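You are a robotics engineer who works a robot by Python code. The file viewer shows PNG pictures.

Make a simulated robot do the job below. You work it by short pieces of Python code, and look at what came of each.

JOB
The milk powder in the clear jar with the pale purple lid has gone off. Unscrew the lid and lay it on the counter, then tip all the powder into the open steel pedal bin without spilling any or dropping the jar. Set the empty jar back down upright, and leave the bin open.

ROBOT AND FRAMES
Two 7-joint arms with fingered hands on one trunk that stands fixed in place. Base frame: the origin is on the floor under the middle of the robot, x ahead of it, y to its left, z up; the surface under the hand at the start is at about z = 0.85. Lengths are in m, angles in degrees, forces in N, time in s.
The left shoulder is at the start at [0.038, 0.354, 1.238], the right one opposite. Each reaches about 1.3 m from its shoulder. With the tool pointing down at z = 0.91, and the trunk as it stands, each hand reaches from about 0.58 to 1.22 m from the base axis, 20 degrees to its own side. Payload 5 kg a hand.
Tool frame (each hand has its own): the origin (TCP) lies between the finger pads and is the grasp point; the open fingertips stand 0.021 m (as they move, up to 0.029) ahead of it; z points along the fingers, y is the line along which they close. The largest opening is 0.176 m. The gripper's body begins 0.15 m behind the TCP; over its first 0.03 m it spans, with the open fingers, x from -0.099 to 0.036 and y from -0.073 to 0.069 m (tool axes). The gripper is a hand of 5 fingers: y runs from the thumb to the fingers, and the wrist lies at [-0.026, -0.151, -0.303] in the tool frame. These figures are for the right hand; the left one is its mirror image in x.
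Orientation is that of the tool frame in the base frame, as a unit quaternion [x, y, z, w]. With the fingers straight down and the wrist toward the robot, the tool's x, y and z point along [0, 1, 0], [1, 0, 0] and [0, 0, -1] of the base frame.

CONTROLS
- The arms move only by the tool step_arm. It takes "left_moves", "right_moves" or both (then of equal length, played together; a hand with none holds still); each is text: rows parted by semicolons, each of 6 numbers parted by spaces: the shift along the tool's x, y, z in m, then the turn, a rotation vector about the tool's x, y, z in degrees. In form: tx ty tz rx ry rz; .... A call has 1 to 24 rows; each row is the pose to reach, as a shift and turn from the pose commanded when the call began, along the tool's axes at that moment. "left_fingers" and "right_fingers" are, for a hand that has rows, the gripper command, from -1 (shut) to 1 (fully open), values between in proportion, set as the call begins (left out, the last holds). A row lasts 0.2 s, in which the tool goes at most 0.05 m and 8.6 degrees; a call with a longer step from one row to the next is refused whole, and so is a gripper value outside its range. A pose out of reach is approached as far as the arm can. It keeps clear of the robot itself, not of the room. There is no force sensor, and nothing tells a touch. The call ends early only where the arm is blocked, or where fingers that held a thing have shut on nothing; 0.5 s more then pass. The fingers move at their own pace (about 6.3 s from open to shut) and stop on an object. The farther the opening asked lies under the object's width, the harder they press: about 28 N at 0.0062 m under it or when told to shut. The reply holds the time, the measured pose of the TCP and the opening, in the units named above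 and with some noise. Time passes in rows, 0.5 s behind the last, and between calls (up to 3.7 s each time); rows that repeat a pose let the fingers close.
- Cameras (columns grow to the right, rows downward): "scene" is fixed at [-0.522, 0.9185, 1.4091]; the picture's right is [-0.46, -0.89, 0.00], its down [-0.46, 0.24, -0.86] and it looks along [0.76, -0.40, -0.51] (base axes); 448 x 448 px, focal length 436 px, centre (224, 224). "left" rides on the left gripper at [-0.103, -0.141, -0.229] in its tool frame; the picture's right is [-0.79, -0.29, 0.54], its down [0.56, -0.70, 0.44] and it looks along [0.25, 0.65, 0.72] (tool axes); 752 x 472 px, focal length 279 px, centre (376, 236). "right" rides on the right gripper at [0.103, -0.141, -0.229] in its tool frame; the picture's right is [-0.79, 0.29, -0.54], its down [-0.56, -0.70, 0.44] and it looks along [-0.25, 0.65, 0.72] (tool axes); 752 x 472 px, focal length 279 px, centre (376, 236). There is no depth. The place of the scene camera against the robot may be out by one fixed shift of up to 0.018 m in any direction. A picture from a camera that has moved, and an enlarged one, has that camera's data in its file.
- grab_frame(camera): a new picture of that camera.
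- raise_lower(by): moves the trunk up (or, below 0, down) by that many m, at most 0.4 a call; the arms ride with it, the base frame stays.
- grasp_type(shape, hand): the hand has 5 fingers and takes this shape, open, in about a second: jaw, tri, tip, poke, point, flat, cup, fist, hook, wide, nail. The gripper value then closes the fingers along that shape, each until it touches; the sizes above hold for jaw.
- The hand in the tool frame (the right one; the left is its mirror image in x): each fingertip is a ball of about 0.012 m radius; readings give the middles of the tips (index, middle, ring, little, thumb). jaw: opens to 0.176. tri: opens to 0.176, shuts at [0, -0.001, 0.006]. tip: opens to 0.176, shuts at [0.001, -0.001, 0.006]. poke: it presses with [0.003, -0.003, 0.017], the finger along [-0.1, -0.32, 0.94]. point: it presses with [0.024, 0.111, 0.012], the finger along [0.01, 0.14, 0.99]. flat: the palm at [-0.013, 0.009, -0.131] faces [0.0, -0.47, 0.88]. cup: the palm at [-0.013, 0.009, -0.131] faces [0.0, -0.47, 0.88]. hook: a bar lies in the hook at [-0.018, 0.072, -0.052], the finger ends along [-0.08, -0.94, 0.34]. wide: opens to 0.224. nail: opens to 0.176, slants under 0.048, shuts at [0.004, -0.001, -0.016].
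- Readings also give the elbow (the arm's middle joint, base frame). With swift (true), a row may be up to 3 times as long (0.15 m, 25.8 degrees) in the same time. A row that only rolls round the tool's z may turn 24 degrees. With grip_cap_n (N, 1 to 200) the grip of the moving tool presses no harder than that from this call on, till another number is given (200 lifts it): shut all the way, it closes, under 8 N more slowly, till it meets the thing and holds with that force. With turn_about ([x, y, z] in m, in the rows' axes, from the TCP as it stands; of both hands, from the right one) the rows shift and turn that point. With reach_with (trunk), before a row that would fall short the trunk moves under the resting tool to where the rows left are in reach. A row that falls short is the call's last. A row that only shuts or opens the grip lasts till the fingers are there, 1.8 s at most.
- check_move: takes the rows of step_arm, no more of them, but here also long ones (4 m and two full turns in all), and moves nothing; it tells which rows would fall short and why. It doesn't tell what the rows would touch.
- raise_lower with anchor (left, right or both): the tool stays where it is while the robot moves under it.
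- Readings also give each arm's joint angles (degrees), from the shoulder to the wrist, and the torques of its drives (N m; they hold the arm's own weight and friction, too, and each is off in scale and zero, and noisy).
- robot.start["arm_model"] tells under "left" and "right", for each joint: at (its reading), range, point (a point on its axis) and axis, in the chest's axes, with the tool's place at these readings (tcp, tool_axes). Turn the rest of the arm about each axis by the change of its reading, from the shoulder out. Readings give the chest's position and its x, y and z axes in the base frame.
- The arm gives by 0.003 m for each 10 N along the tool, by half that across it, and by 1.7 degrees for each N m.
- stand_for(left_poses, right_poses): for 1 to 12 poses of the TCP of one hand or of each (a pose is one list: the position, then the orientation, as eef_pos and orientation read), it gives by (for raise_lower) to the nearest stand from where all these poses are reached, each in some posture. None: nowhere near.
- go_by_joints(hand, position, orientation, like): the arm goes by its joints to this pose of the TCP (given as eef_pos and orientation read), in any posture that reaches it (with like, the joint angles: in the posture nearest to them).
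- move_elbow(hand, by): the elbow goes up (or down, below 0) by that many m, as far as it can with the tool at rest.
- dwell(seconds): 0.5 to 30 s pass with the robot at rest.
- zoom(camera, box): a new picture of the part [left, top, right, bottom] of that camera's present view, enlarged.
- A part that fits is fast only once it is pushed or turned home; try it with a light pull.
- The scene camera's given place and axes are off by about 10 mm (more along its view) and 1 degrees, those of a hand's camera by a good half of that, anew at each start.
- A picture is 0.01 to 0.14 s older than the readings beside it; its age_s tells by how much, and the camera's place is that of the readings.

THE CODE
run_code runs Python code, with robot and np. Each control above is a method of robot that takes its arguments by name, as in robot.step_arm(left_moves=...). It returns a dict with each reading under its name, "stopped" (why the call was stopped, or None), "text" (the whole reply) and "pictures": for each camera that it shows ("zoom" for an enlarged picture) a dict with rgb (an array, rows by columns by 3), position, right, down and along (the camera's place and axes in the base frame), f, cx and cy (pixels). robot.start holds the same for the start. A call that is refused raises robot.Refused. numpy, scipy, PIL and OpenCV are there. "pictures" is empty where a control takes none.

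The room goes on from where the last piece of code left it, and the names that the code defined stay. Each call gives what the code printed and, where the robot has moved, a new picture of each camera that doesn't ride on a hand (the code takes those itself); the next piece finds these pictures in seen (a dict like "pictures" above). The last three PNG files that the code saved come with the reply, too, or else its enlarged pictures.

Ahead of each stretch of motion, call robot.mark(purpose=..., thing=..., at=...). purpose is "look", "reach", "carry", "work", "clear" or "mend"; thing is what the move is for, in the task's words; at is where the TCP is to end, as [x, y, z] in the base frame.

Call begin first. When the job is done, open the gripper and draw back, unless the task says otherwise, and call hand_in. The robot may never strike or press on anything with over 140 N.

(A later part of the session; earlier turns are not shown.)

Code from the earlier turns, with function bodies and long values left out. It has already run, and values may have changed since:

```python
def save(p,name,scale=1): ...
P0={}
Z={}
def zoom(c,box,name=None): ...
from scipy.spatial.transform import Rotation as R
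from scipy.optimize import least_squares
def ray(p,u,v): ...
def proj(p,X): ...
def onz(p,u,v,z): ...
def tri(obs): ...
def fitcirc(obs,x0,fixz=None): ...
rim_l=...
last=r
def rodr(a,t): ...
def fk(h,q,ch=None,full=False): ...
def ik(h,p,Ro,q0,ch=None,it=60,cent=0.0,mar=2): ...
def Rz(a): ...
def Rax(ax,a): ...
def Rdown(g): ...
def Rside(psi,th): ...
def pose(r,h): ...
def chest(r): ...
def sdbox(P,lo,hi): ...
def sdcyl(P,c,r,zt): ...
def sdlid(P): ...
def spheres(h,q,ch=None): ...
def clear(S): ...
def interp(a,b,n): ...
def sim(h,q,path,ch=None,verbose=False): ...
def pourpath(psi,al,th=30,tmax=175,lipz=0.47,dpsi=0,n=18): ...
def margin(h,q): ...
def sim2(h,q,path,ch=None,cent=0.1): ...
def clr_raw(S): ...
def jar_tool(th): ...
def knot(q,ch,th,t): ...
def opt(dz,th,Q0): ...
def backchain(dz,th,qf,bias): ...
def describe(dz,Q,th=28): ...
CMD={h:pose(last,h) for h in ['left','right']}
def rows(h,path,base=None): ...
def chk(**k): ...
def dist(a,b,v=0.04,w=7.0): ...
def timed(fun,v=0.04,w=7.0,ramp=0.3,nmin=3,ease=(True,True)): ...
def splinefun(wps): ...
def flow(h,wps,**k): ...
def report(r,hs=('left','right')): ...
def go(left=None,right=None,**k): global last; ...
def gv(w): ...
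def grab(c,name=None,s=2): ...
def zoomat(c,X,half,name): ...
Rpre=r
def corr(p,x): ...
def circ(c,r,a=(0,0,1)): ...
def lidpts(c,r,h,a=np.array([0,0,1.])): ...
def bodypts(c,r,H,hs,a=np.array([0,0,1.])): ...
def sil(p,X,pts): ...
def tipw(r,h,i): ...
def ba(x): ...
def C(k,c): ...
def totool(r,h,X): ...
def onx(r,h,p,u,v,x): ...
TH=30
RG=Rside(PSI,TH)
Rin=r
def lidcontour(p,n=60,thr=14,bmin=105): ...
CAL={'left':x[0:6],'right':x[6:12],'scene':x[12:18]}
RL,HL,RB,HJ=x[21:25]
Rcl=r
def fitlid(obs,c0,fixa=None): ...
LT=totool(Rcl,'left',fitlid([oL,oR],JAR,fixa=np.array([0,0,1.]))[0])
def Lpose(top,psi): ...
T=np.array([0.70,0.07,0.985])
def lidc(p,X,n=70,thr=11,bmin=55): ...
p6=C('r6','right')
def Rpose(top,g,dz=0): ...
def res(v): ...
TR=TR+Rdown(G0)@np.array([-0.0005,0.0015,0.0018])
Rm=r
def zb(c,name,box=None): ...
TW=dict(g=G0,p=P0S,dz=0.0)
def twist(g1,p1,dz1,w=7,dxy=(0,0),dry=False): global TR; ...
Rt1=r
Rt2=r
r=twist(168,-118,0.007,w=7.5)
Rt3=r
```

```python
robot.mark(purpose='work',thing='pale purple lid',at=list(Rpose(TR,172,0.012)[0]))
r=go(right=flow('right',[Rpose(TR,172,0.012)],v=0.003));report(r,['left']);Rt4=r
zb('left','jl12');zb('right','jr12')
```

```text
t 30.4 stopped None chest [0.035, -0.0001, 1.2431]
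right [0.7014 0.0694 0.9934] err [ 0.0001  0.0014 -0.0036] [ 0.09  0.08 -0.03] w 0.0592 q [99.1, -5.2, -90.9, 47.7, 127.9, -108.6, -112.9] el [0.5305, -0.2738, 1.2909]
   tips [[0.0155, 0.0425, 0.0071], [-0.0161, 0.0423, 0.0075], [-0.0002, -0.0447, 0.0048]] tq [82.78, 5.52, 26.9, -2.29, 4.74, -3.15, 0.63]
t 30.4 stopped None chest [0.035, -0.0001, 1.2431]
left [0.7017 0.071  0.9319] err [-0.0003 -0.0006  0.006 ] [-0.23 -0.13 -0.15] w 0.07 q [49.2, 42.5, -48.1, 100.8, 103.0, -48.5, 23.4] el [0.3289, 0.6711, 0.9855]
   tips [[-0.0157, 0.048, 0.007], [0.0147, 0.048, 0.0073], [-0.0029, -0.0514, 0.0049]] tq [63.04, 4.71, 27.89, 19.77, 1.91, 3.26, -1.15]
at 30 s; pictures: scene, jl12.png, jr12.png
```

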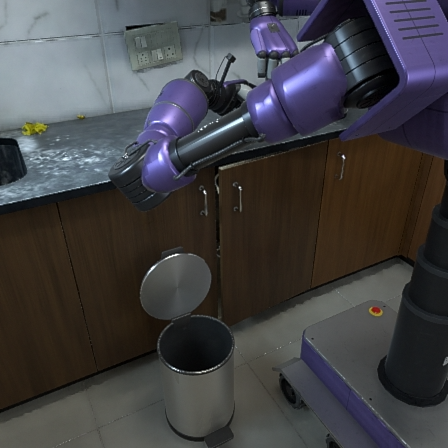

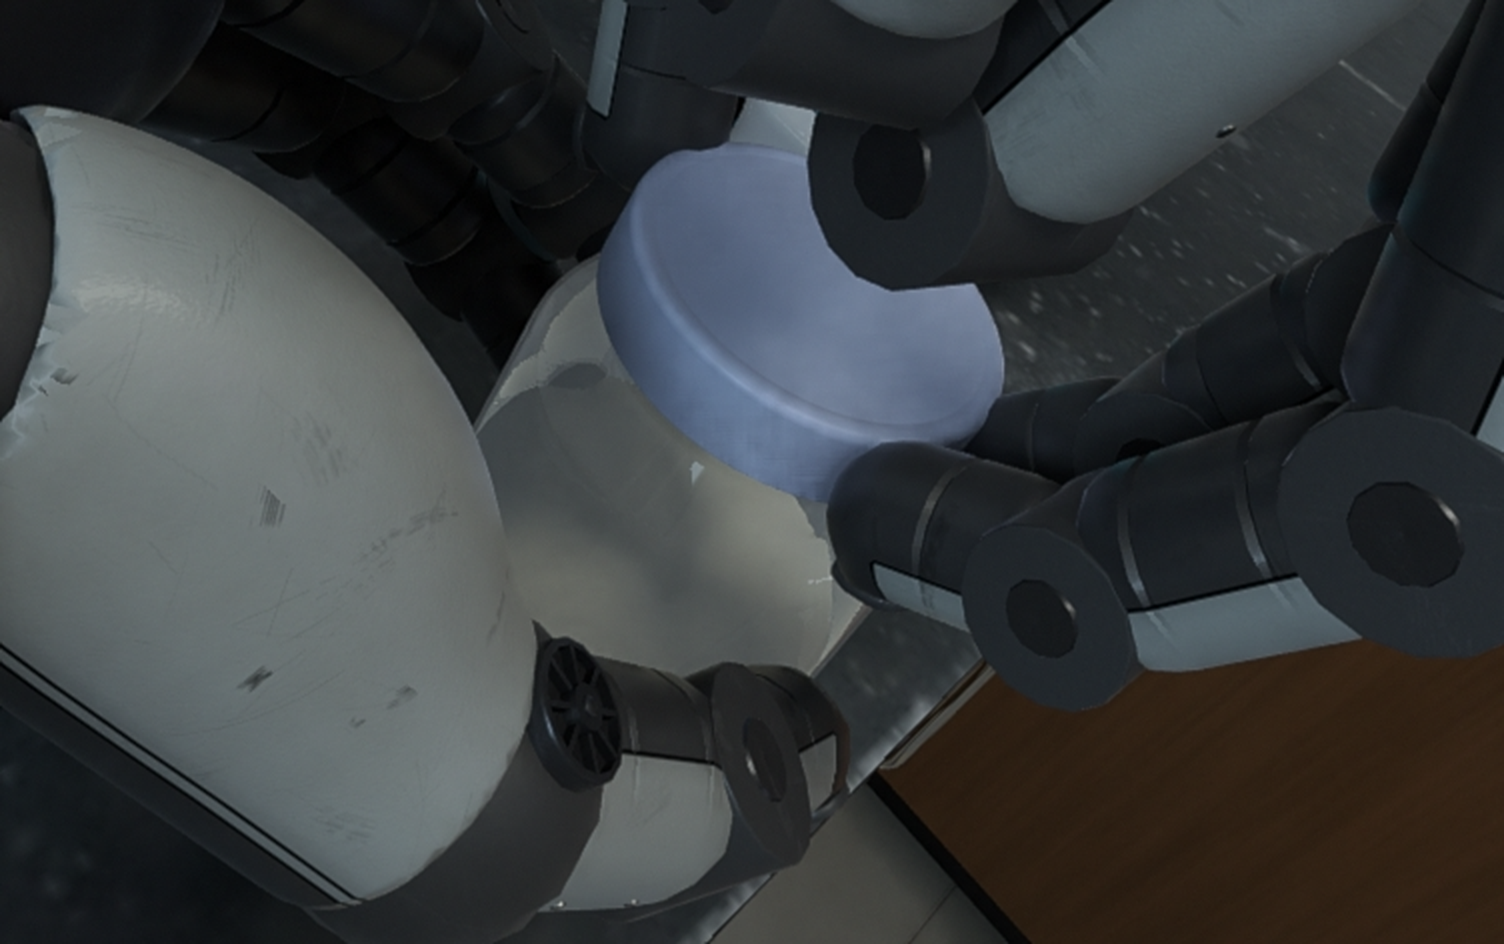

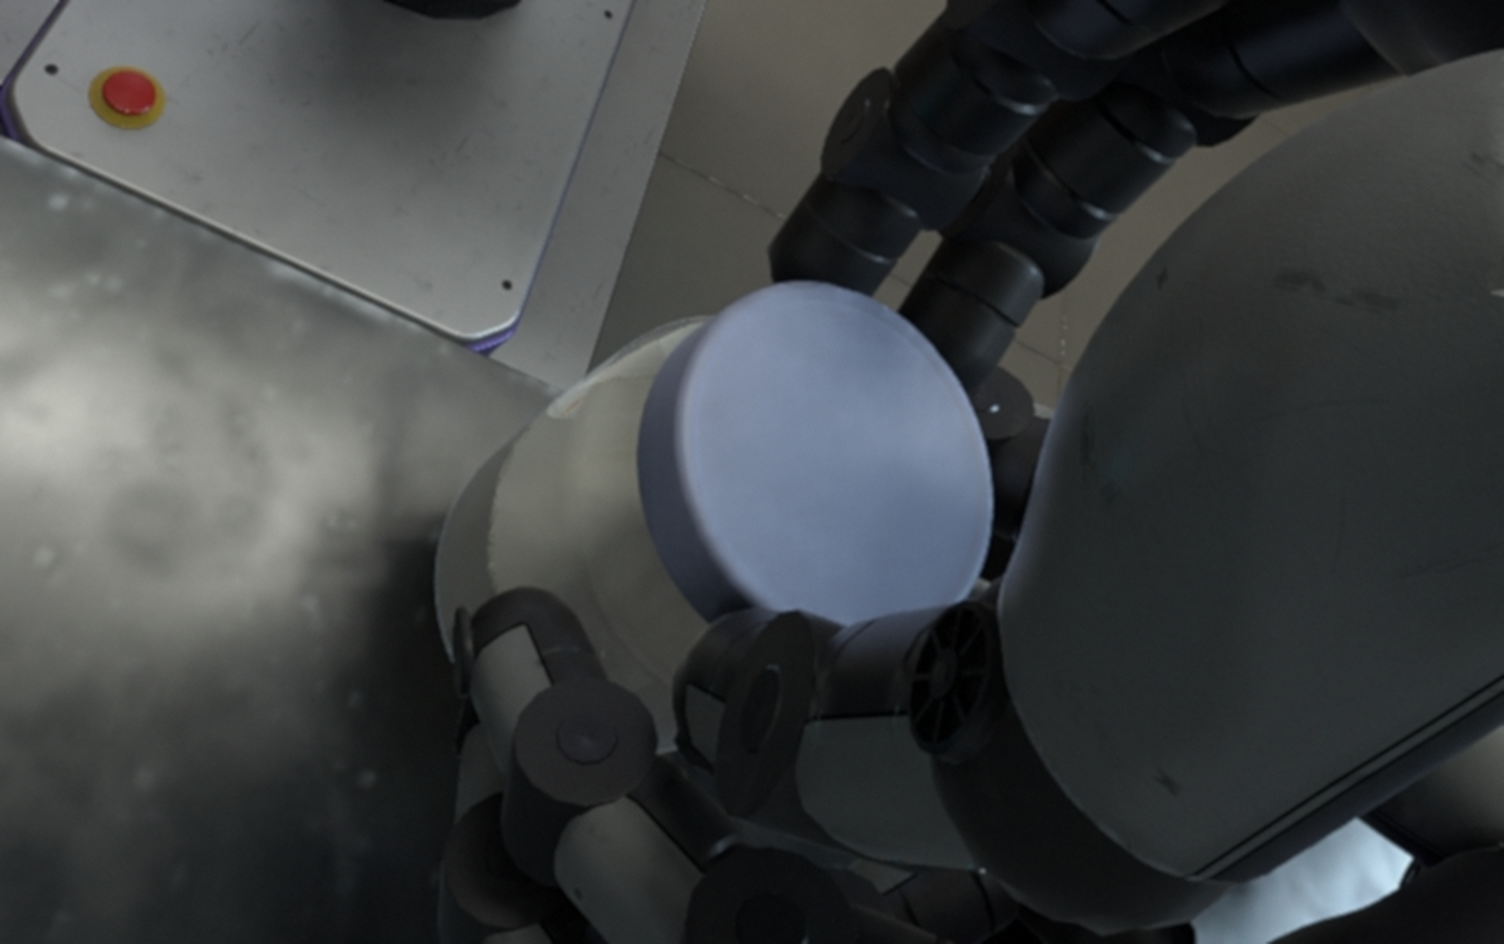

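```python
import re
def cmdcheck(h):
    t=robot.check_move(**{h+'_moves':'0 0 0 0 0 0'})['text'];W=np.array(eval(t.split('(base frame): ')[1].split('\n')[0]))
    return (W-(np.array(last[h+'_fingertips'])@CMD[h][1].T+CMD[h][0])).mean(0)
print(cmdcheck('left'),cmdcheck('right'));print(last['text'])
aT=RG.T@np.array([0,0,1.])
def lidrise(name,r,thr=9,bmin=50):
    p=C(name,'left');P,Ro=pose(r,'left');c0=P+Ro@LT;a=Ro@aT;pts=lidc(p,c0+Ro@np.array([0,-0.012,0.0]),n=150,thr=thr,bmin=bmin)
    s=least_squares(lambda v:sil(p,lidpts(v,RL,HL,a),pts)/0.001,c0+a*0.003,x_scale=0.01,loss='cauchy')
    return Rside(0,TH)@(Ro.T@(s.x-c0)),(np.abs(s.fun)<2).mean()
for n,r_ in [('jl8',Rm),('jl10',Rt2),('jl11',Rt3),('jl12',Rt4)]: print(n,lidrise(n,r_))
```

```text
[-0.0013  0.     -0.0007] [-0.0009  0.0004 -0.0015]
time: 30.4
left_eef_pos: [0.7017, 0.071, 0.9319]
left_orientation: [0.743, 0.444, -0.429, 0.259]
left_width: 0.07
left_shape: tri
left_fingertips: [[-0.0157, 0.048, 0.007], [0.0147, 0.048, 0.0073], [0.0436, -0.0071, -0.1145], [0.065, -0.0086, -0.1236], [-0.0029, -0.0514, 0.0049]]
left_joint angles: [49.2, 42.5, -48.1, 100.8, 103.0, -48.5, 23.4]
left_joint torques: [63.04, 4.71, 27.89, 19.77, 1.91, 3.26, -1.15]
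left_elbow: [0.3289, 0.6711, 0.9855]
right_eef_pos: [0.7014, 0.0694, 0.9934]
right_orientation: [-0.656, 0.755, 0.001, 0.0]
right_width: 0.0592
right_shape: tri
right_fingertips: [[0.0155, 0.0425, 0.0071], [-0.0161, 0.0423, 0.0075], [-0.0445, -0.008, -0.1155], [-0.066, -0.009, -0.1245], [-0.0002, -0.0447, 0.0048]]
right_joint angles: [99.1, -5.2, -90.9, 47.7, 127.9, -108.6, -112.9]
right_joint torques: [82.78, 5.52, 26.9, -2.29, 4.74, -3.15, 0.63]
right_elbow: [0.5305, -0.2738, 1.2909]
right joints allow a turn about the tool's z of: [230.0, -50.0]
trunk travel left (down, up): [-0.397, 0.404]
chest position: [0.035, -0.0001, 1.2431]
chest axes: [[0.9965, 0.0, -0.0837], [0.0, 1.0, -0.0001], [0.0837, 0.0001, 0.9965]]
jl8 (array([ 0.0012,  0.0013, -0.0001]), np.float64(0.7733333333333333))
jl10 (array([0.0039, 0.0014, 0.0001]), np.float64(0.42))
jl11 (array([0.0009, 0.0008, 0.0065]), np.float64(0.5))
jl12 (array([0.0017, 0.0004, 0.0028]), np.float64(0.5266666666666666))
at 30 s; pictures: scene
```

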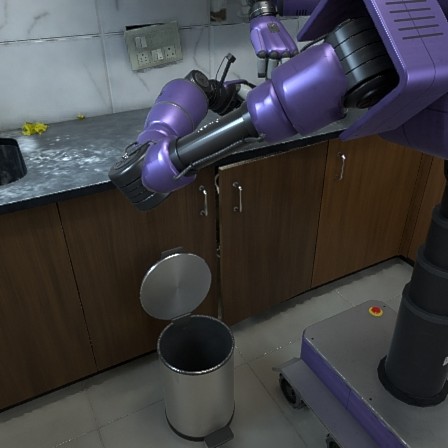

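```python
def mount(h,pairs):
    t=[];Rs=[]
    for p,r in pairs:
        P,Ro=pose(r,h);t.append((p['position']-P)@Ro);Rs.append(Ro.T@np.array([p['right'],p['down'],p['along']]).T)
    return np.median(t,0),R.from_matrix(Rs).mean().as_matrix()
MT={'left':mount('left',[(P0['left'],robot.start),(Z['l2'],Rpre),(Z['jl3'],Rin),(Z['jl4'],Rcl),(Z['jl8'],Rm),(Z['jl9'],Rt1)]),'right':mount('right',[(P0['right'],robot.start),(Z['r2'],Rpre),(Z['jr3'],Rin),(Z['jr4'],Rcl),(Z['jr8'],Rm),(Z['jr9'],Rt1)])}
def tcp_of(p,h):
    Ro=R.from_matrix(np.array([p['right'],p['down'],p['along']]).T@MT[h][1].T).as_matrix();return p['position']-Ro@MT[h][0],Ro
def asr(p,h): P,Ro=tcp_of(p,h);return {h+'_eef_pos':P,h+'_orientation':R.from_matrix(Ro).as_quat()}
zb('left','jl13');zb('right','jr13')
for k in ['8','9','10','11','12','13']:
    print(k,tcp_of(Z['jl'+k],'left')[0],tcp_of(Z['jr'+k],'right')[0])
for n in ['jl8','jl11','jl12','jl13']: print(n,lidrise(n,asr(Z[n],'left')))
```

```text
8 [0.6977 0.0729 0.9245] [0.6969 0.0684 0.9859]
9 [0.7001 0.0723 0.926 ] [0.6996 0.068  0.9863]
10 [0.7002 0.0723 0.9257] [0.6988 0.0679 0.9873]
11 [0.7017 0.0714 0.9278] [0.6979 0.0696 0.9926]
12 [0.7009 0.071  0.93  ] [0.6982 0.0692 0.9963]
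13 [0.7009 0.071  0.93  ] [0.6982 0.0692 0.9963]
jl8 (array([ 0.0019,  0.0014, -0.0002]), np.float64(0.78))
jl11 (array([ 0.0005, -0.0001,  0.0048]), np.float64(0.49333333333333335))
jl12 (array([0.0012, 0.001 , 0.0047]), np.float64(0.5266666666666666))
jl13 (array([0.0012, 0.0009, 0.0047]), np.float64(0.5333333333333333))
at 30 s; pictures: jl13.png, jr13.png
```

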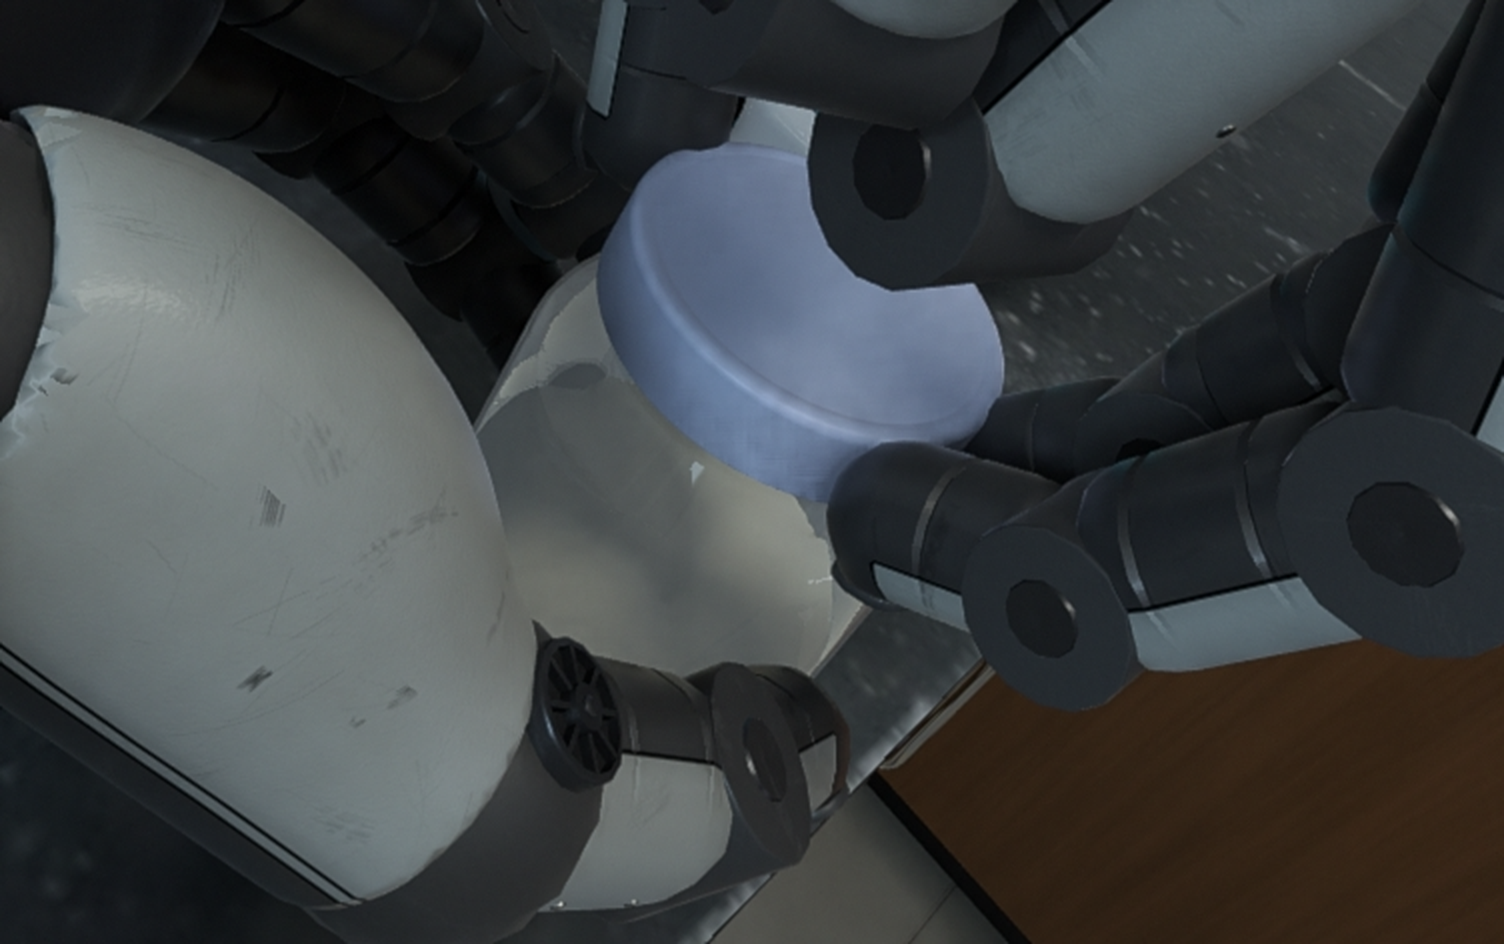

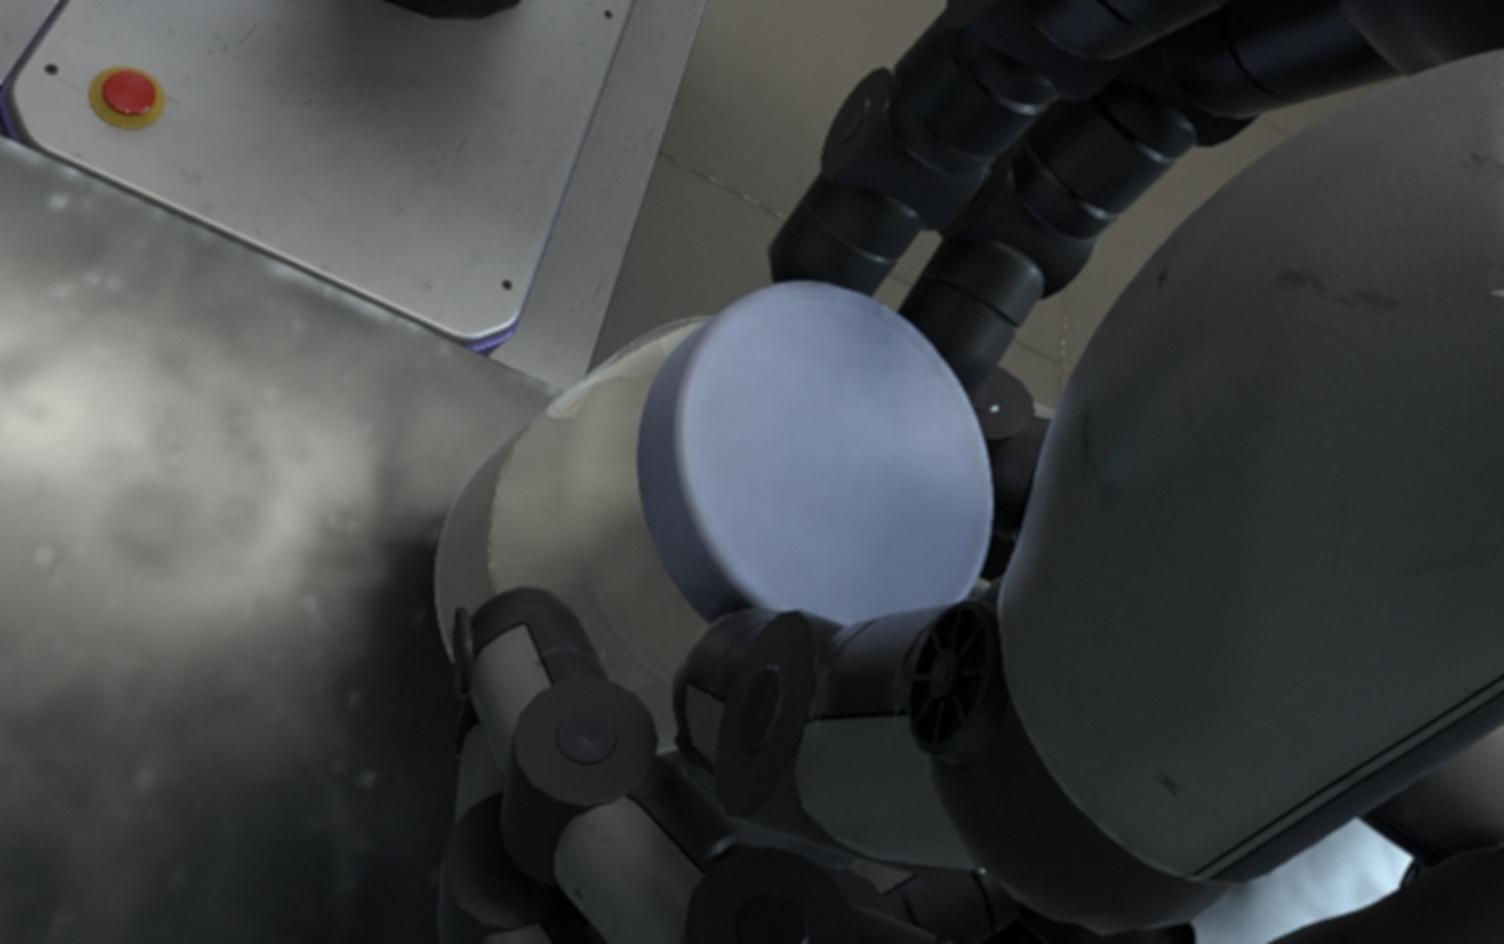

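```python
TW.update(g=172,dz=0.012)
def twist(g1,p1,dz1,w=7,dxy=(0,0),dry=False):
    global TR
    g0,p0,z0=TW['g'],TW['p'],TW['dz'];d=np.array([*dxy,0])
    def fr(u): return Rpose(TR+d*u,g0+(g1-g0)*u,z0+(dz1-z0)*u)+(u,)
    Rp=timed(fr,w=w*min(1,abs(g1-g0)/(abs(p1-p0)+1e-6)),ramp=0.2);Lp=[Lpose(T,p0+(p1-p0)*a[2]) for a in Rp];Rp=[a[:2] for a in Rp]
    c=chk(left_moves=rows('left',Lp),right_moves=rows('right',Rp));print(g1,p1,len(Rp),c)
    if dry: print('    ',sim('left',last['left_joint angles'],Lp))
    if dry or 'every row' not in c: return
    robot.mark(purpose='work',thing='pale purple lid',at=list(Rp[-1][0]))
    r=go(left=Lp,right=Rp);TW.update(g=g1,p=p1,dz=dz1);TR=TR+d;return r
for g,p in [(185,-150),(195,-160),(205,-170),(215,-180)]: twist(g,p,0.011,dry=True)
```

```text
185 -150 6 every row is in reach
     (array([ 60.6717,  25.0428, -48.2889,  69.6778, 116.7159, -84.2818,  -5.7181]), np.float64(0.0), array([0.45, 0.54, 1.  ]), {'counter': 0.032, 'bin': 0.56, 'lid': 0.287, 'kettle': 0.163, 'base': 0.638})
195 -160 8 every row is in reach
     (array([ 65.4081,  18.9746, -50.5138,  58.287 , 117.9178, -94.5356, -13.544 ]), np.float64(0.0), array([0.49, 0.49, 1.02]), {'counter': 0.032, 'bin': 0.56, 'lid': 0.287, 'kettle': 0.156, 'base': 0.638})
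205 -170 9 every row is in reach
     (array([  70.6118,   12.2409,  -53.9615,   45.3235,  118.441 , -104.3687,  -22.4288]), np.float64(0.0), array([0.52, 0.43, 1.05]), {'counter': 0.032, 'bin': 0.56, 'lid': 0.287, 'kettle': 0.147, 'base': 0.638})
215 -180 11 every row is in reach
     (array([  78.0653,    4.2122,  -65.7024,   28.0851,  124.0766, -113.    ,  -35.3119]), np.float64(0.0), array([0.54, 0.36, 1.11]), {'counter': 0.032, 'bin': 0.559, 'lid': 0.287, 'kettle': 0.138, 'base': 0.638})
at 30 s; pictures: scene
```

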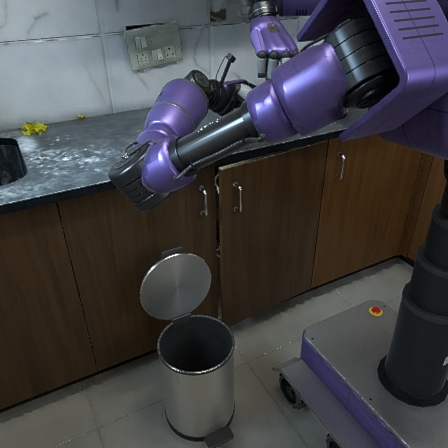

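```python
r=twist(195,-158,0.0115,w=6);Rt5=r
zb('left','jl14');zb('right','jr14');zoomat('scene',T,40,'js14')
print(lidrise('jl14',asr(Z['jl14'],'left')))
```

```text
195 -158 8 every row is in reach
t 32.6 stopped None chest [0.0357, 0.0004, 1.2408]
left [0.7006 0.0699 0.9264] err [-0.002   0.      0.0005] [ 0.32 -0.17 -0.06] w 0.0701 q [65.0, 20.6, -51.7, 60.8, 118.9, -91.8, -12.3] el [0.4648, 0.5037, 1.0312]
   tips [[-0.0149, 0.047, 0.0071], [0.0159, 0.0464, 0.0072], [-0.0005, -0.0516, 0.0049]] tq [91.87, -5.02, 29.74, 22.84, 8.37, 1.8, -0.25]
right [0.6995 0.0698 0.9963] err [-0.0018  0.0013 -0.0002] [ 0.09 -0.07  0.11] w 0.0592 q [108.3, -13.7, -113.1, 41.7, 140.9, -112.8, -140.9] el [0.5037, -0.2039, 1.3451]
   tips [[0.0158, 0.0414, 0.007], [-0.0161, 0.0423, 0.0075], [-0.0002, -0.0462, 0.0046]] tq [76.3, 8.99, 18.58, -12.86, 2.77, -4.02, 0.4]
(array([-0.0017, -0.0007,  0.0141]), np.float64(0.78))
at 33 s; pictures: scene, jl14.png, jr14.png, js14.png
```

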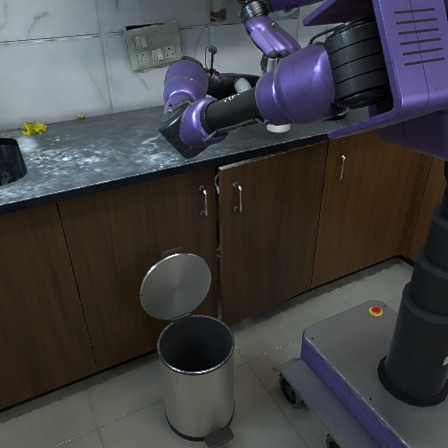

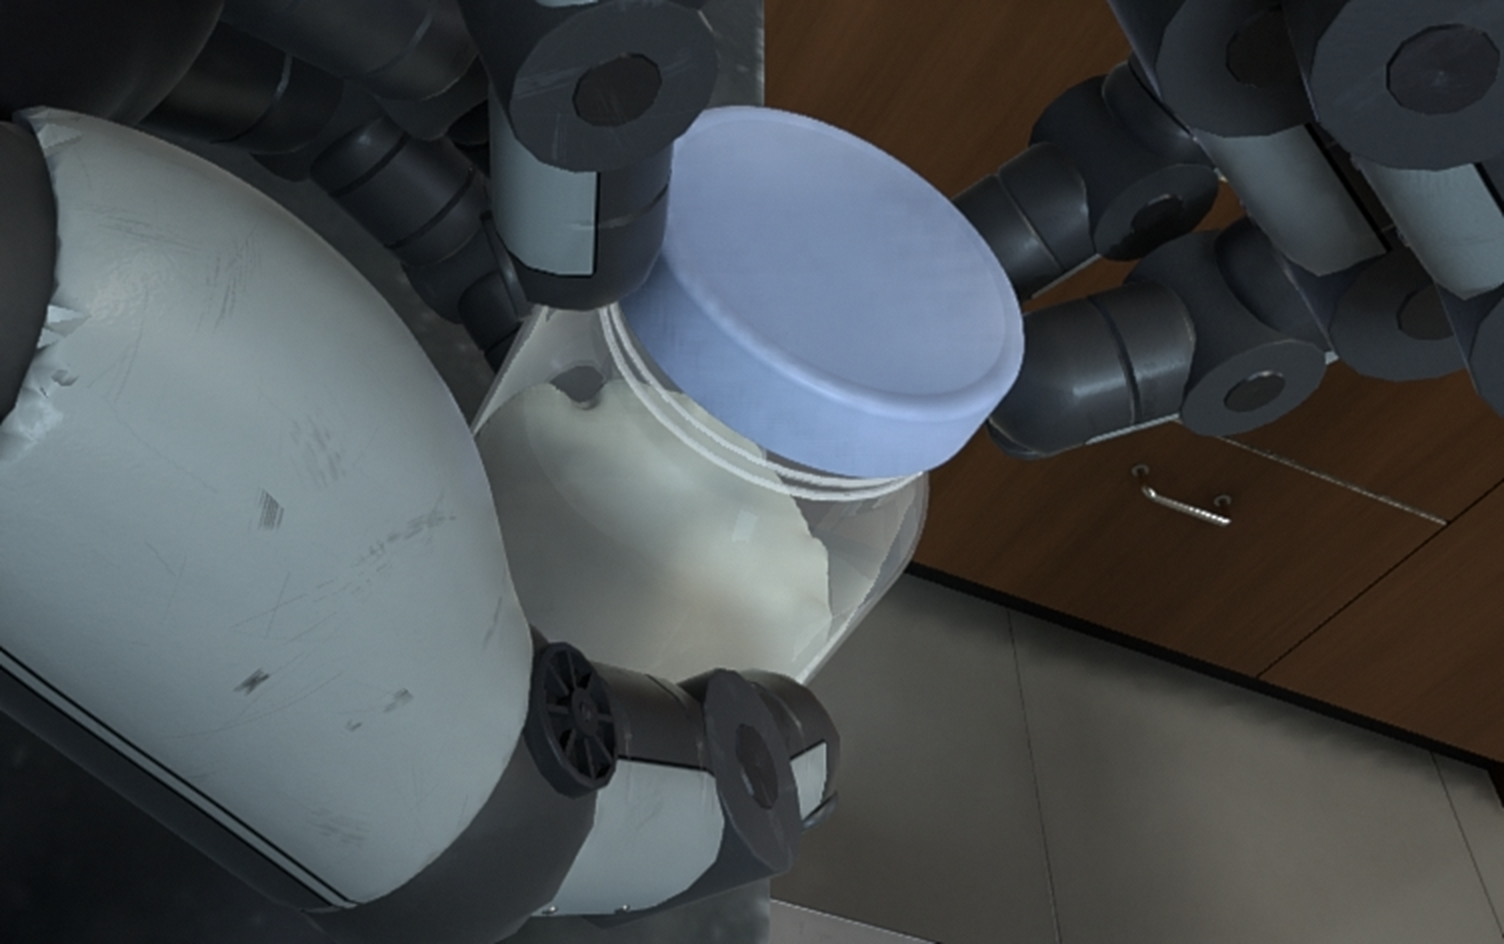

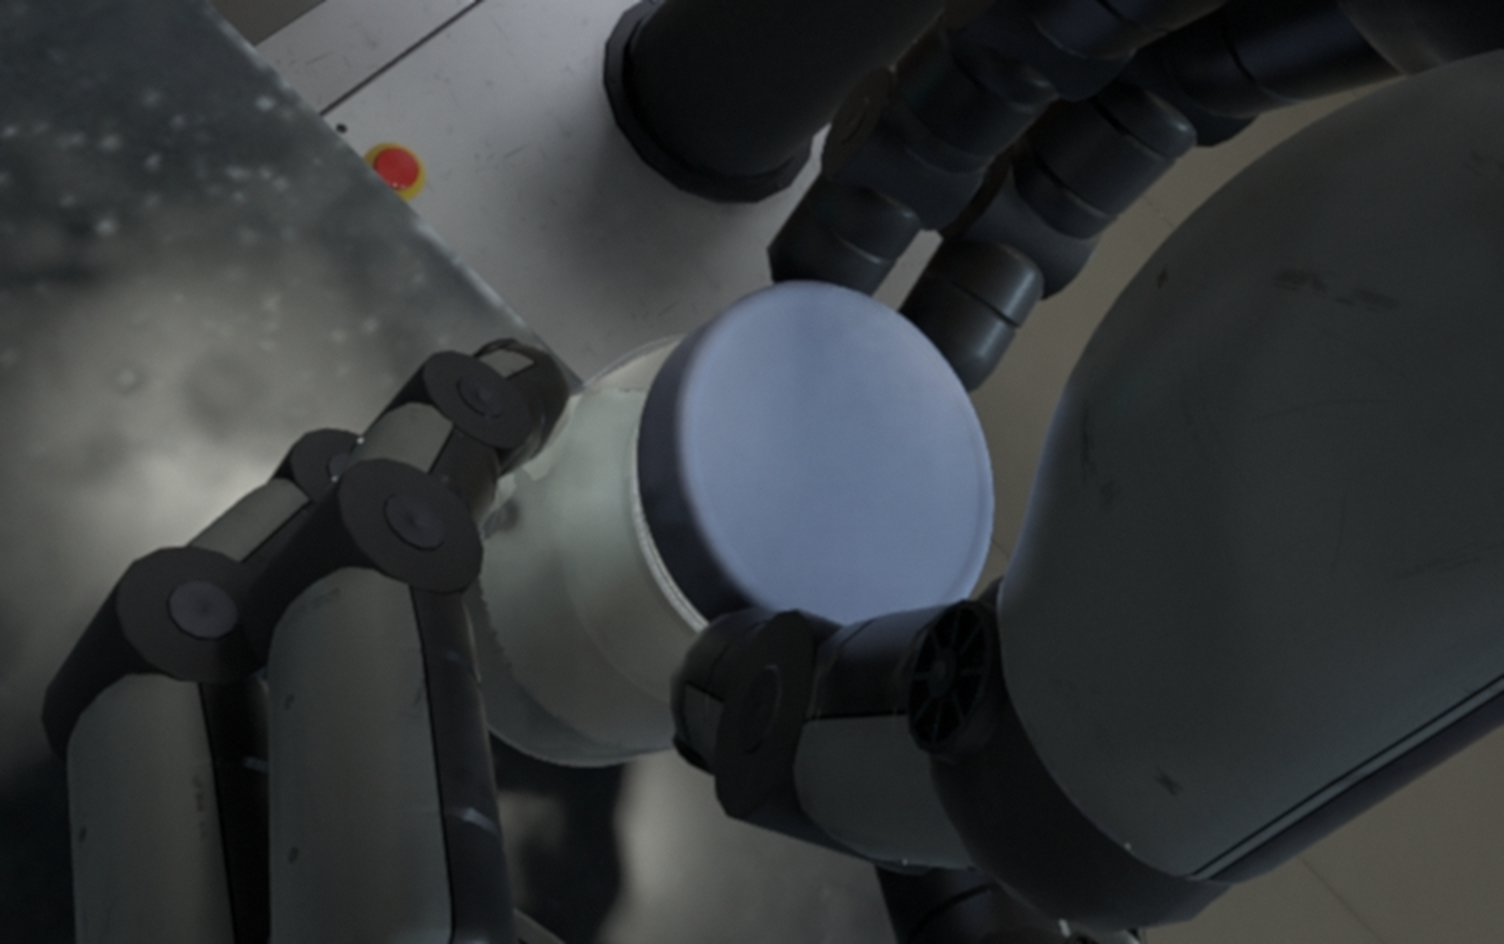

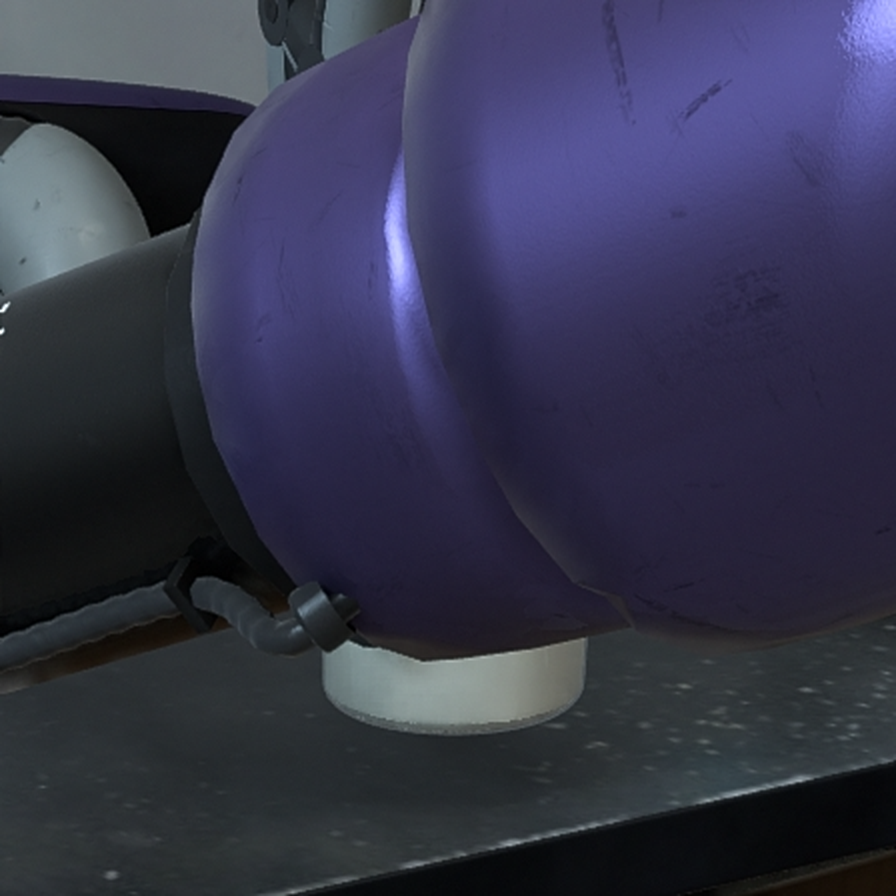

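```python
rim_r=np.array([(327,260),(350,183),(420,122),(540,92),(660,106),(780,168),(865,255),(896,360),(770,530),(670,546),(560,530),(450,476),(365,380)])/2
rim_s2=np.array([(237,720),(255,640),(300,583),(520,513),(620,535),(700,595),(734,690),(710,780),(640,850),(540,889),(400,889),(310,852),(255,790)])/2
ob=[(C('br10','right'),rim_r),(C('bs10','scene'),rim_s2),(C('bl','left'),rim_l)]
print(fitcirc(ob,[0.4,0.55,0.34,0.12]),[fitcirc([o],[0.4,0.55,0.34,0.12],0.34)[0] for o in ob])
print('tab',tri([(ob[0][0],1163/2,120/2),(ob[1][0],270/2,110/2)]),tri([(ob[0][0],1095/2,195/2),(ob[1][0],395/2,75/2)]))
print('handle',tri([(ob[0][0],1010/2,545/2),(corr(P0['left'],CAL['left']),1315/2,338/2)]))
BIN=fitcirc(ob,[0.4,0.55,0.34,0.12])[0][:3]
def sdlid(P):
    d=np.stack([np.hypot(P[:,1]-0.55,P[:,2]-0.485)-0.135,np.abs(P[:,0]-0.535)-0.018],1); return np.linalg.norm(np.maximum(d,0),axis=1)+np.minimum(d.max(1),0)
def clear(S):
    P=S[:,:3];r=S[:,3]
    return {k:round(float((v-r).min()),3) for k,v in dict(counter=sdbox(P,[0.635,-2,0],[1.3,3,0.851]),door=sdbox(P,[0.565,0.15,0.1],[0.7,0.45,0.81]),bin=sdcyl(P,BIN,0.124,BIN[2]+0.004),lid=sdlid(P),kettle=sdcyl(P,[0.77,-0.28],0.1,1.07),bottle=sdcyl(P,[0.777,-0.108],0.033,0.99),base=sdbox(P,[-0.4,-0.29,0],[0.36,0.29,0.25])).items()}
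_sph=spheres
def spheres(h,q,ch=None):
    S=_sph(h,q,ch)
    if h=='left':
        p,Ro=fk(h,q,ch);c=p+Ro@LT;a=Ro@aT
        S=np.vstack([S,np.c_[circ(c-a*0.102,0.036,a)[::6],np.full(12,0.006)],np.c_[circ(c-a*0.006,0.03,a)[::6],np.full(12,0.005)]])
    return S
MO=LT-aT*0.002
def pourpose(t,psi0=10,dpsi=-45,al=35,lipz=0.415):
    ps=psi0+dpsi*t/180;b=np.radians(ps-90+al);d=np.array([np.cos(b),np.sin(b),0]);R0=Rside(ps,TH);Ro=Rax(np.cross([0,0,1],d),t)@R0
    sm=lambda x:(lambda y:y*y*(3-2*y))(np.clip(x,0,1))
    L=np.array([BIN[0]-0.008,BIN[1],lipz+0.095*(1-sm((t+10)/105))+0.01*sm((t-130)/50)])+d*(-0.022+0.04*(1-sm(t/60))+0.035*sm((t-105)/75))
    return (L-Ro@(MO+R0.T@d*0.031),Ro)
def Lt(x,y,z,psi): return (np.array([x,y,z]),Rside(psi,TH))
CH=chest(last)
for dz in [0.18,0.24]:
  for psi0,dpsi in [(10,-45),(0,-40),(-10,-30)]:
    pp=[pourpose(t,psi0,dpsi) for t in np.linspace(0,178,13)]
    via=[Lt(0.64,0.17,0.94,-130),Lt(0.53,0.24,0.94,-105),Lt(0.46,0.28,0.80,-70),Lt(0.42,0.42,0.70,-30)]
    up=[(p+[0,0,dz],Ro) for p,Ro in pp]
    print(dz,psi0,dpsi,chk(left_moves=rows('left',via+up)))
    o=sim2('left',last['left_joint angles'],flow('left',via+up[:1]));print('   ',o[0][-1].round(0),o[1:])
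    o=sim2('left',o[0][-1],pp,(CH[0]-[0,0,dz],CH[1]));print('   ',o[0][-1].round(0),o[1:])
print(pp[0][0])
```

```text
(array([0.3986, 0.5505, 0.3417, 0.1244]), np.float64(0.005155992662396122)) [array([0.3972, 0.5522, 0.34  , 0.1258]), array([0.3996, 0.5498, 0.34  , 0.1261]), array([0.4003, 0.55  , 0.34  , 0.122 ])]
tab (array([0.5482, 0.5821, 0.6154]), [np.float64(0.0014599550541583503), np.float64(0.0014599550541585173)]) (array([0.5461, 0.519 , 0.618 ]), [np.float64(0.0009749040583868722), np.float64(0.0009749040583869077)])
handle (array([0.6003, 0.2741, 0.7362]), [np.float64(0.000363595246483121), np.float64(0.0003635952464829228)])
0.18 10 -45 every row is in reach
    [-64. 118.  -3. 142. 116.  61.  22.] (np.float64(0.0151), 2, array([0.2 , 0.83, 1.26]), {'counter': 0.027, 'door': 0.023, 'bin': 0.423, 'lid': 0.19, 'kettle': 0.184, 'bottle': 0.08, 'base': 0.516})
    [ -32.   36.  -28.   93.   41.   75. -129.] (np.float64(0.0), 15, array([-0.17,  0.64,  0.71]), {'counter': 0.183, 'door': 0.118, 'bin': 0.032, 'lid': 0.065, 'kettle': 0.674, 'bottle': 0.599, 'base': 0.109})
0.18 0 -40 every row is in reach
    [-36.  53. -33. 128. 123.  86.   6.] (np.float64(0.0039), 2, array([-0.13,  0.74,  0.98]), {'counter': 0.027, 'door': 0.024, 'bin': 0.236, 'lid': 0.074, 'kettle': 0.184, 'bottle': 0.081, 'base': 0.403})
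    [ -28.   44.  -38.   92.   45.   80. -130.] (np.float64(0.0), 15, array([-0.12,  0.68,  0.73]), {'counter': 0.186, 'door': 0.125, 'bin': 0.032, 'lid': 0.068, 'kettle': 0.68, 'bottle': 0.605, 'base': 0.124})
0.18 -10 -30 every row is in reach
    [-35.  64. -38. 127. 122.  82.  13.] (np.float64(0.0033), 2, array([-0.08,  0.79,  1.04]), {'counter': 0.027, 'door': 0.024, 'bin': 0.236, 'lid': 0.073, 'kettle': 0.184, 'bottle': 0.08, 'base': 0.403})
    [ -25.   46.  -42.   92.   48.   82. -132.] (np.float64(0.0), 16, array([-0.11,  0.7 ,  0.73]), {'counter': 0.187, 'door': 0.125, 'bin': 0.032, 'lid': 0.069, 'kettle': 0.68, 'bottle': 0.605, 'base': 0.133})
0.24 10 -45 every row is in reach
    [-64. 120.  -4. 142. 117.  63.  23.] (np.float64(0.0144), 2, array([0.22, 0.83, 1.26]), {'counter': 0.027, 'door': 0.023, 'bin': 0.422, 'lid': 0.189, 'kettle': 0.184, 'bottle': 0.08, 'base': 0.515})
    [ -36.   41.  -27.  103.   45.   73. -134.] (np.float64(0.0), 7, array([-0.17,  0.67,  0.69]), {'counter': 0.183, 'door': 0.118, 'bin': 0.032, 'lid': 0.065, 'kettle': 0.674, 'bottle': 0.599, 'base': 0.109})
0.24 0 -40 every row is in reach
    [-39.  58. -31. 136. 126.  90.   3.] (np.float64(0.0045), 2, array([-0.12,  0.77,  1.01]), {'counter': 0.027, 'door': 0.024, 'bin': 0.296, 'lid': 0.081, 'kettle': 0.184, 'bottle': 0.081, 'base': 0.415})
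    [ -31.   50.  -38.  102.   49.   79. -135.] (np.float64(0.0), 7, array([-0.12,  0.72,  0.71]), {'counter': 0.186, 'door': 0.125, 'bin': 0.032, 'lid': 0.068, 'kettle': 0.68, 'bottle': 0.605, 'base': 0.124})
0.24 -10 -30 every row is in reach
    [-37.  71. -38. 135. 125.  87.  13.] (np.float64(0.0036), 2, array([-0.05,  0.82,  1.08]), {'counter': 0.027, 'door': 0.024, 'bin': 0.296, 'lid': 0.08, 'kettle': 0.184, 'bottle': 0.08, 'base': 0.415})
    [ -28.   52.  -43.  102.   52.   81. -137.] (np.float64(0.0), 8, array([-0.1 ,  0.73,  0.71]), {'counter': 0.187, 'door': 0.125, 'bin': 0.032, 'lid': 0.069, 'kettle': 0.68, 'bottle': 0.605, 'base': 0.133})
[0.383  0.5638 0.4505]
at 33 s; pictures: scene
```

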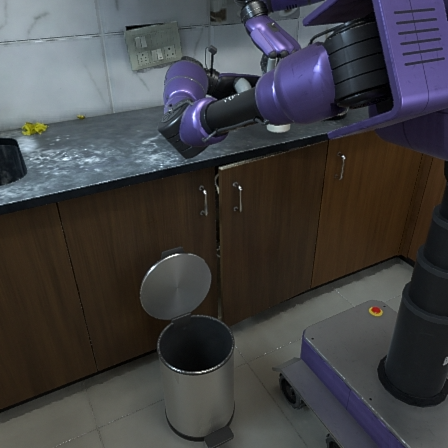

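```python
LIDP=np.array([0.75,0.08]);GP=110
def Rt(x,y,z,g): return (np.array([x,y,z]),Rdown(g))
p0=CMD['right'][0]
Rp=timed(splinefun([CMD['right'],Rt(p0[0],p0[1],1.022,192),Rt(0.703,0.064,1.05,180),Rt(0.722,0.055,1.04,150),Rt(0.745,0.074,0.96,120),Rt(*LIDP,0.895,GP)]),v=0.025,nmin=24,ramp=0.15)
Lp=[CMD['left']]*3+timed(splinefun([CMD['left'],Lt(0.64,0.19,0.938,-132),Lt(0.54,0.30,0.945,-108)]),nmin=14)
Lp+= [Lp[-1]]*(len(Rp)-len(Lp));print(len(Rp),len(Lp))
def both(Lp,Rp):
    ql,qr=last['left_joint angles'],last['right_joint angles']
    for a,b in zip(Lp,Rp):
        ql,e1,_=ik('left',*a,ql,cent=0.05);qr,e2,el=ik('right',*b,qr,cent=0.05)
        A=spheres('left',ql);B=spheres('right',qr)
        D=np.linalg.norm(A[:,None,:3]-B[None,:,:3],axis=2)-A[:,None,3]-B[None,:,3];c=clear(B)
        print(b[0],round(D.min(),3),np.array(np.unravel_index(D.argmin(),D.shape)),c['kettle'],c['bottle'],clear(A)['counter'],el.round(2),round(e1+e2,4))
both(Lp,Rp);print(chk(left_moves=rows('left',Lp),right_moves=rows('right',Rp)))
```

```text
24 24
[0.7013 0.0686 1.0013] 0.009 [54 12] 0.218 0.145 0.026 [ 0.52 -0.2   1.34] 0.0
[0.7013 0.0686 1.0108] 0.013 [54 12] 0.224 0.145 0.026 [ 0.52 -0.2   1.35] 0.0
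[0.7013 0.0684 1.025 ] 0.023 [54 12] 0.228 0.144 0.026 [ 0.52 -0.2   1.36] 0.0
[0.7016 0.0672 1.0402] 0.026 [ 3 12] 0.233 0.142 0.027 [ 0.52 -0.21  1.36] 0.0
[0.7024 0.0653 1.0477] 0.024 [ 3 12] 0.227 0.138 0.028 [ 0.53 -0.23  1.35] 0.0
[0.7036 0.063  1.0513] 0.032 [ 3 12] 0.219 0.132 0.03 [ 0.53 -0.25  1.35] 0.0
[0.7055 0.0606 1.0533] 0.04 [50  4] 0.211 0.127 0.032 [ 0.54 -0.26  1.34] 0.0
[0.7079 0.0584 1.0536] 0.045 [50  4] 0.204 0.12 0.034 [ 0.54 -0.28  1.33] 0.0
[0.711  0.0564 1.0523] 0.055 [51  4] 0.196 0.114 0.036 [ 0.55 -0.29  1.33] 0.0
[0.7144 0.055  1.0494] 0.071 [51  4] 0.189 0.108 0.038 [ 0.55 -0.31  1.32] 0.0
[0.7182 0.0545 1.0452] 0.082 [1 4] 0.181 0.102 0.04 [ 0.55 -0.32  1.31] 0.0
[0.7221 0.055  1.0398] 0.097 [1 4] 0.173 0.097 0.041 [ 0.55 -0.34  1.3 ] 0.0
[0.7261 0.0566 1.0336] 0.117 [1 4] 0.165 0.092 0.045 [ 0.55 -0.35  1.29] 0.0
[0.7299 0.0591 1.026 ] 0.136 [1 5] 0.156 0.089 0.048 [ 0.55 -0.36  1.29] 0.0
[0.7337 0.0622 1.0165] 0.149 [1 5] 0.146 0.083 0.051 [ 0.55 -0.37  1.28] 0.0
[0.7374 0.0656 1.0044] 0.158 [1 5] 0.135 0.077 0.056 [ 0.56 -0.38  1.27] 0.0
[0.7408 0.0692 0.9892] 0.162 [1 5] 0.122 0.073 0.059 [ 0.55 -0.39  1.25] 0.0
[0.7434 0.0721 0.973 ] 0.158 [1 6] 0.108 0.07 0.059 [ 0.55 -0.4   1.24] 0.0
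[0.7454 0.0744 0.9565] 0.151 [1 2] 0.095 0.07 0.059 [ 0.55 -0.4   1.23] 0.0
[0.7469 0.0762 0.9399] 0.147 [1 2] 0.082 0.071 0.059 [ 0.55 -0.41  1.22] 0.0
[0.7481 0.0777 0.9233] 0.144 [1 2] 0.069 0.068 0.059 [ 0.55 -0.41  1.2 ] 0.0
[0.7491 0.0789 0.9092] 0.143 [1 2] 0.058 0.067 0.059 [ 0.55 -0.42  1.19] 0.0
[0.7497 0.0796 0.8998] 0.143 [0 2] 0.049 0.067 0.059 [ 0.55 -0.42  1.19] 0.0
[0.75  0.08  0.895] 0.143 [0 2] 0.044 0.067 0.059 [ 0.55 -0.42  1.18] 0.0
every row is in reach
at 33 s; pictures: scene
```

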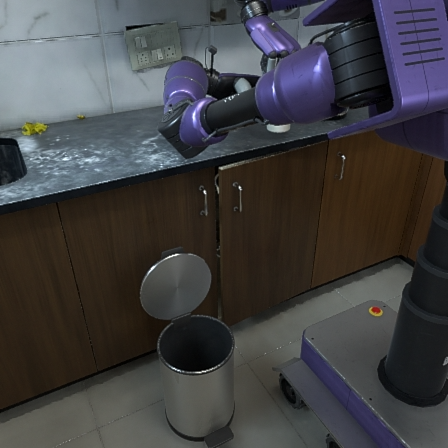

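```python
print('kettle top',tri([(p6,706/2,156/2),(corr(P0['right'],CAL['right']),1043/2,757/2)]))
LIDP=np.array([0.72,0.14]);GP=105
Rp=timed(splinefun([CMD['right'],Rt(p0[0],p0[1],1.022,192),Rt(0.702,0.064,1.05,180),Rt(0.711,0.07,1.04,150),Rt(0.719,0.122,0.965,116),Rt(*LIDP,0.89,GP)]),v=0.025,nmin=24,ramp=0.15)
Lp=[CMD['left']]*3+timed(splinefun([CMD['left'],Lt(0.635,0.20,0.938,-132),Lt(0.52,0.33,0.945,-106)]),nmin=15)
Lp+= [Lp[-1]]*(len(Rp)-len(Lp));print(len(Rp),len(Lp))
both(Lp[1::2],Rp[1::2]);c=chk(left_moves=rows('left',Lp),right_moves=rows('right',Rp));print(c)
if 'every row' in c:
    robot.mark(purpose='carry',thing='pale purple lid',at=[*LIDP,0.871])
    r=go(left=Lp,right=Rp);Rl1=r
    grab('left','l15');zb('right','jr15');zoomat('left',[*LIDP,0.87],50,'lid15')
```

```text
kettle top (array([ 0.8021, -0.2355,  1.0441]), [np.float64(0.00016544134968156016), np.float64(0.00016544134968153)])
24 24
[0.7013 0.0686 1.0119] 0.014 [54 12] 0.225 0.145 0.026 [ 0.52 -0.2   1.35] 0.0
[0.7015 0.0667 1.0423] 0.027 [ 3 12] 0.232 0.141 0.027 [ 0.52 -0.22  1.36] 0.0
[0.7026 0.0628 1.052 ] 0.034 [ 3 12] 0.22 0.131 0.03 [ 0.53 -0.25  1.35] 0.0
[0.7052 0.0615 1.052 ] 0.043 [50  4] 0.207 0.121 0.034 [ 0.54 -0.28  1.35] 0.0
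[0.7088 0.0649 1.0456] 0.066 [51  4] 0.196 0.114 0.038 [ 0.55 -0.31  1.34] 0.0
[0.7122 0.0741 1.0364] 0.085 [1 4] 0.185 0.112 0.041 [ 0.55 -0.34  1.33] 0.0
[0.7151 0.088  1.0244] 0.117 [1 5] 0.175 0.11 0.048 [ 0.55 -0.36  1.31] 0.0
[0.7173 0.1044 1.0039] 0.14 [1 5] 0.159 0.111 0.061 [ 0.55 -0.37  1.3 ] 0.0
[0.7188 0.1197 0.9718] 0.141 [1 2] 0.135 0.117 0.072 [ 0.55 -0.39  1.28] 0.0001
[0.7195 0.1296 0.9374] 0.124 [1 2] 0.108 0.123 0.072 [ 0.55 -0.39  1.26] 0.0
[0.7199 0.1369 0.905 ] 0.117 [1 2] 0.083 0.127 0.072 [ 0.55 -0.4   1.24] 0.0
[0.72 0.14 0.89] 0.117 [1 2] 0.069 0.13 0.072 [ 0.55 -0.4   1.23] 0.0
every row is in reach
t 38.2 stopped None chest [0.0345, 0.0, 1.2436]
left [0.5182 0.3283 0.9444] err [-0.0018 -0.0017 -0.0006] [ 0.51  0.37 -0.31] w 0.0701 q [5.8, 93.6, -25.8, 124.5, 158.9, -27.0, -21.4] el [0.0685, 0.8518, 1.2578]
   tips [[-0.0149, 0.047, 0.0071], [0.0159, 0.0464, 0.0072], [-0.0005, -0.0516, 0.0049]] tq [39.84, 26.94, 32.55, 8.24, 3.18, 0.82, -0.41]
right [0.7194 0.1405 0.8898] err [-0.0006  0.0005 -0.0002] [-0.11 -0.01  0.06] w 0.0592 q [100.7, 7.9, -105.5, 73.9, 129.9, -52.1, -54.3] el [0.5316, -0.3902, 1.2927]
   tips [[0.0158, 0.0414, 0.007], [-0.0161, 0.0423, 0.0075], [-0.0002, -0.0462, 0.0046]] tq [78.84, 2.69, 36.04, -5.28, 3.38, 3.04, 0.28]
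at 38 s; pictures: scene, l15.png, jr15.png, lid15.png
```

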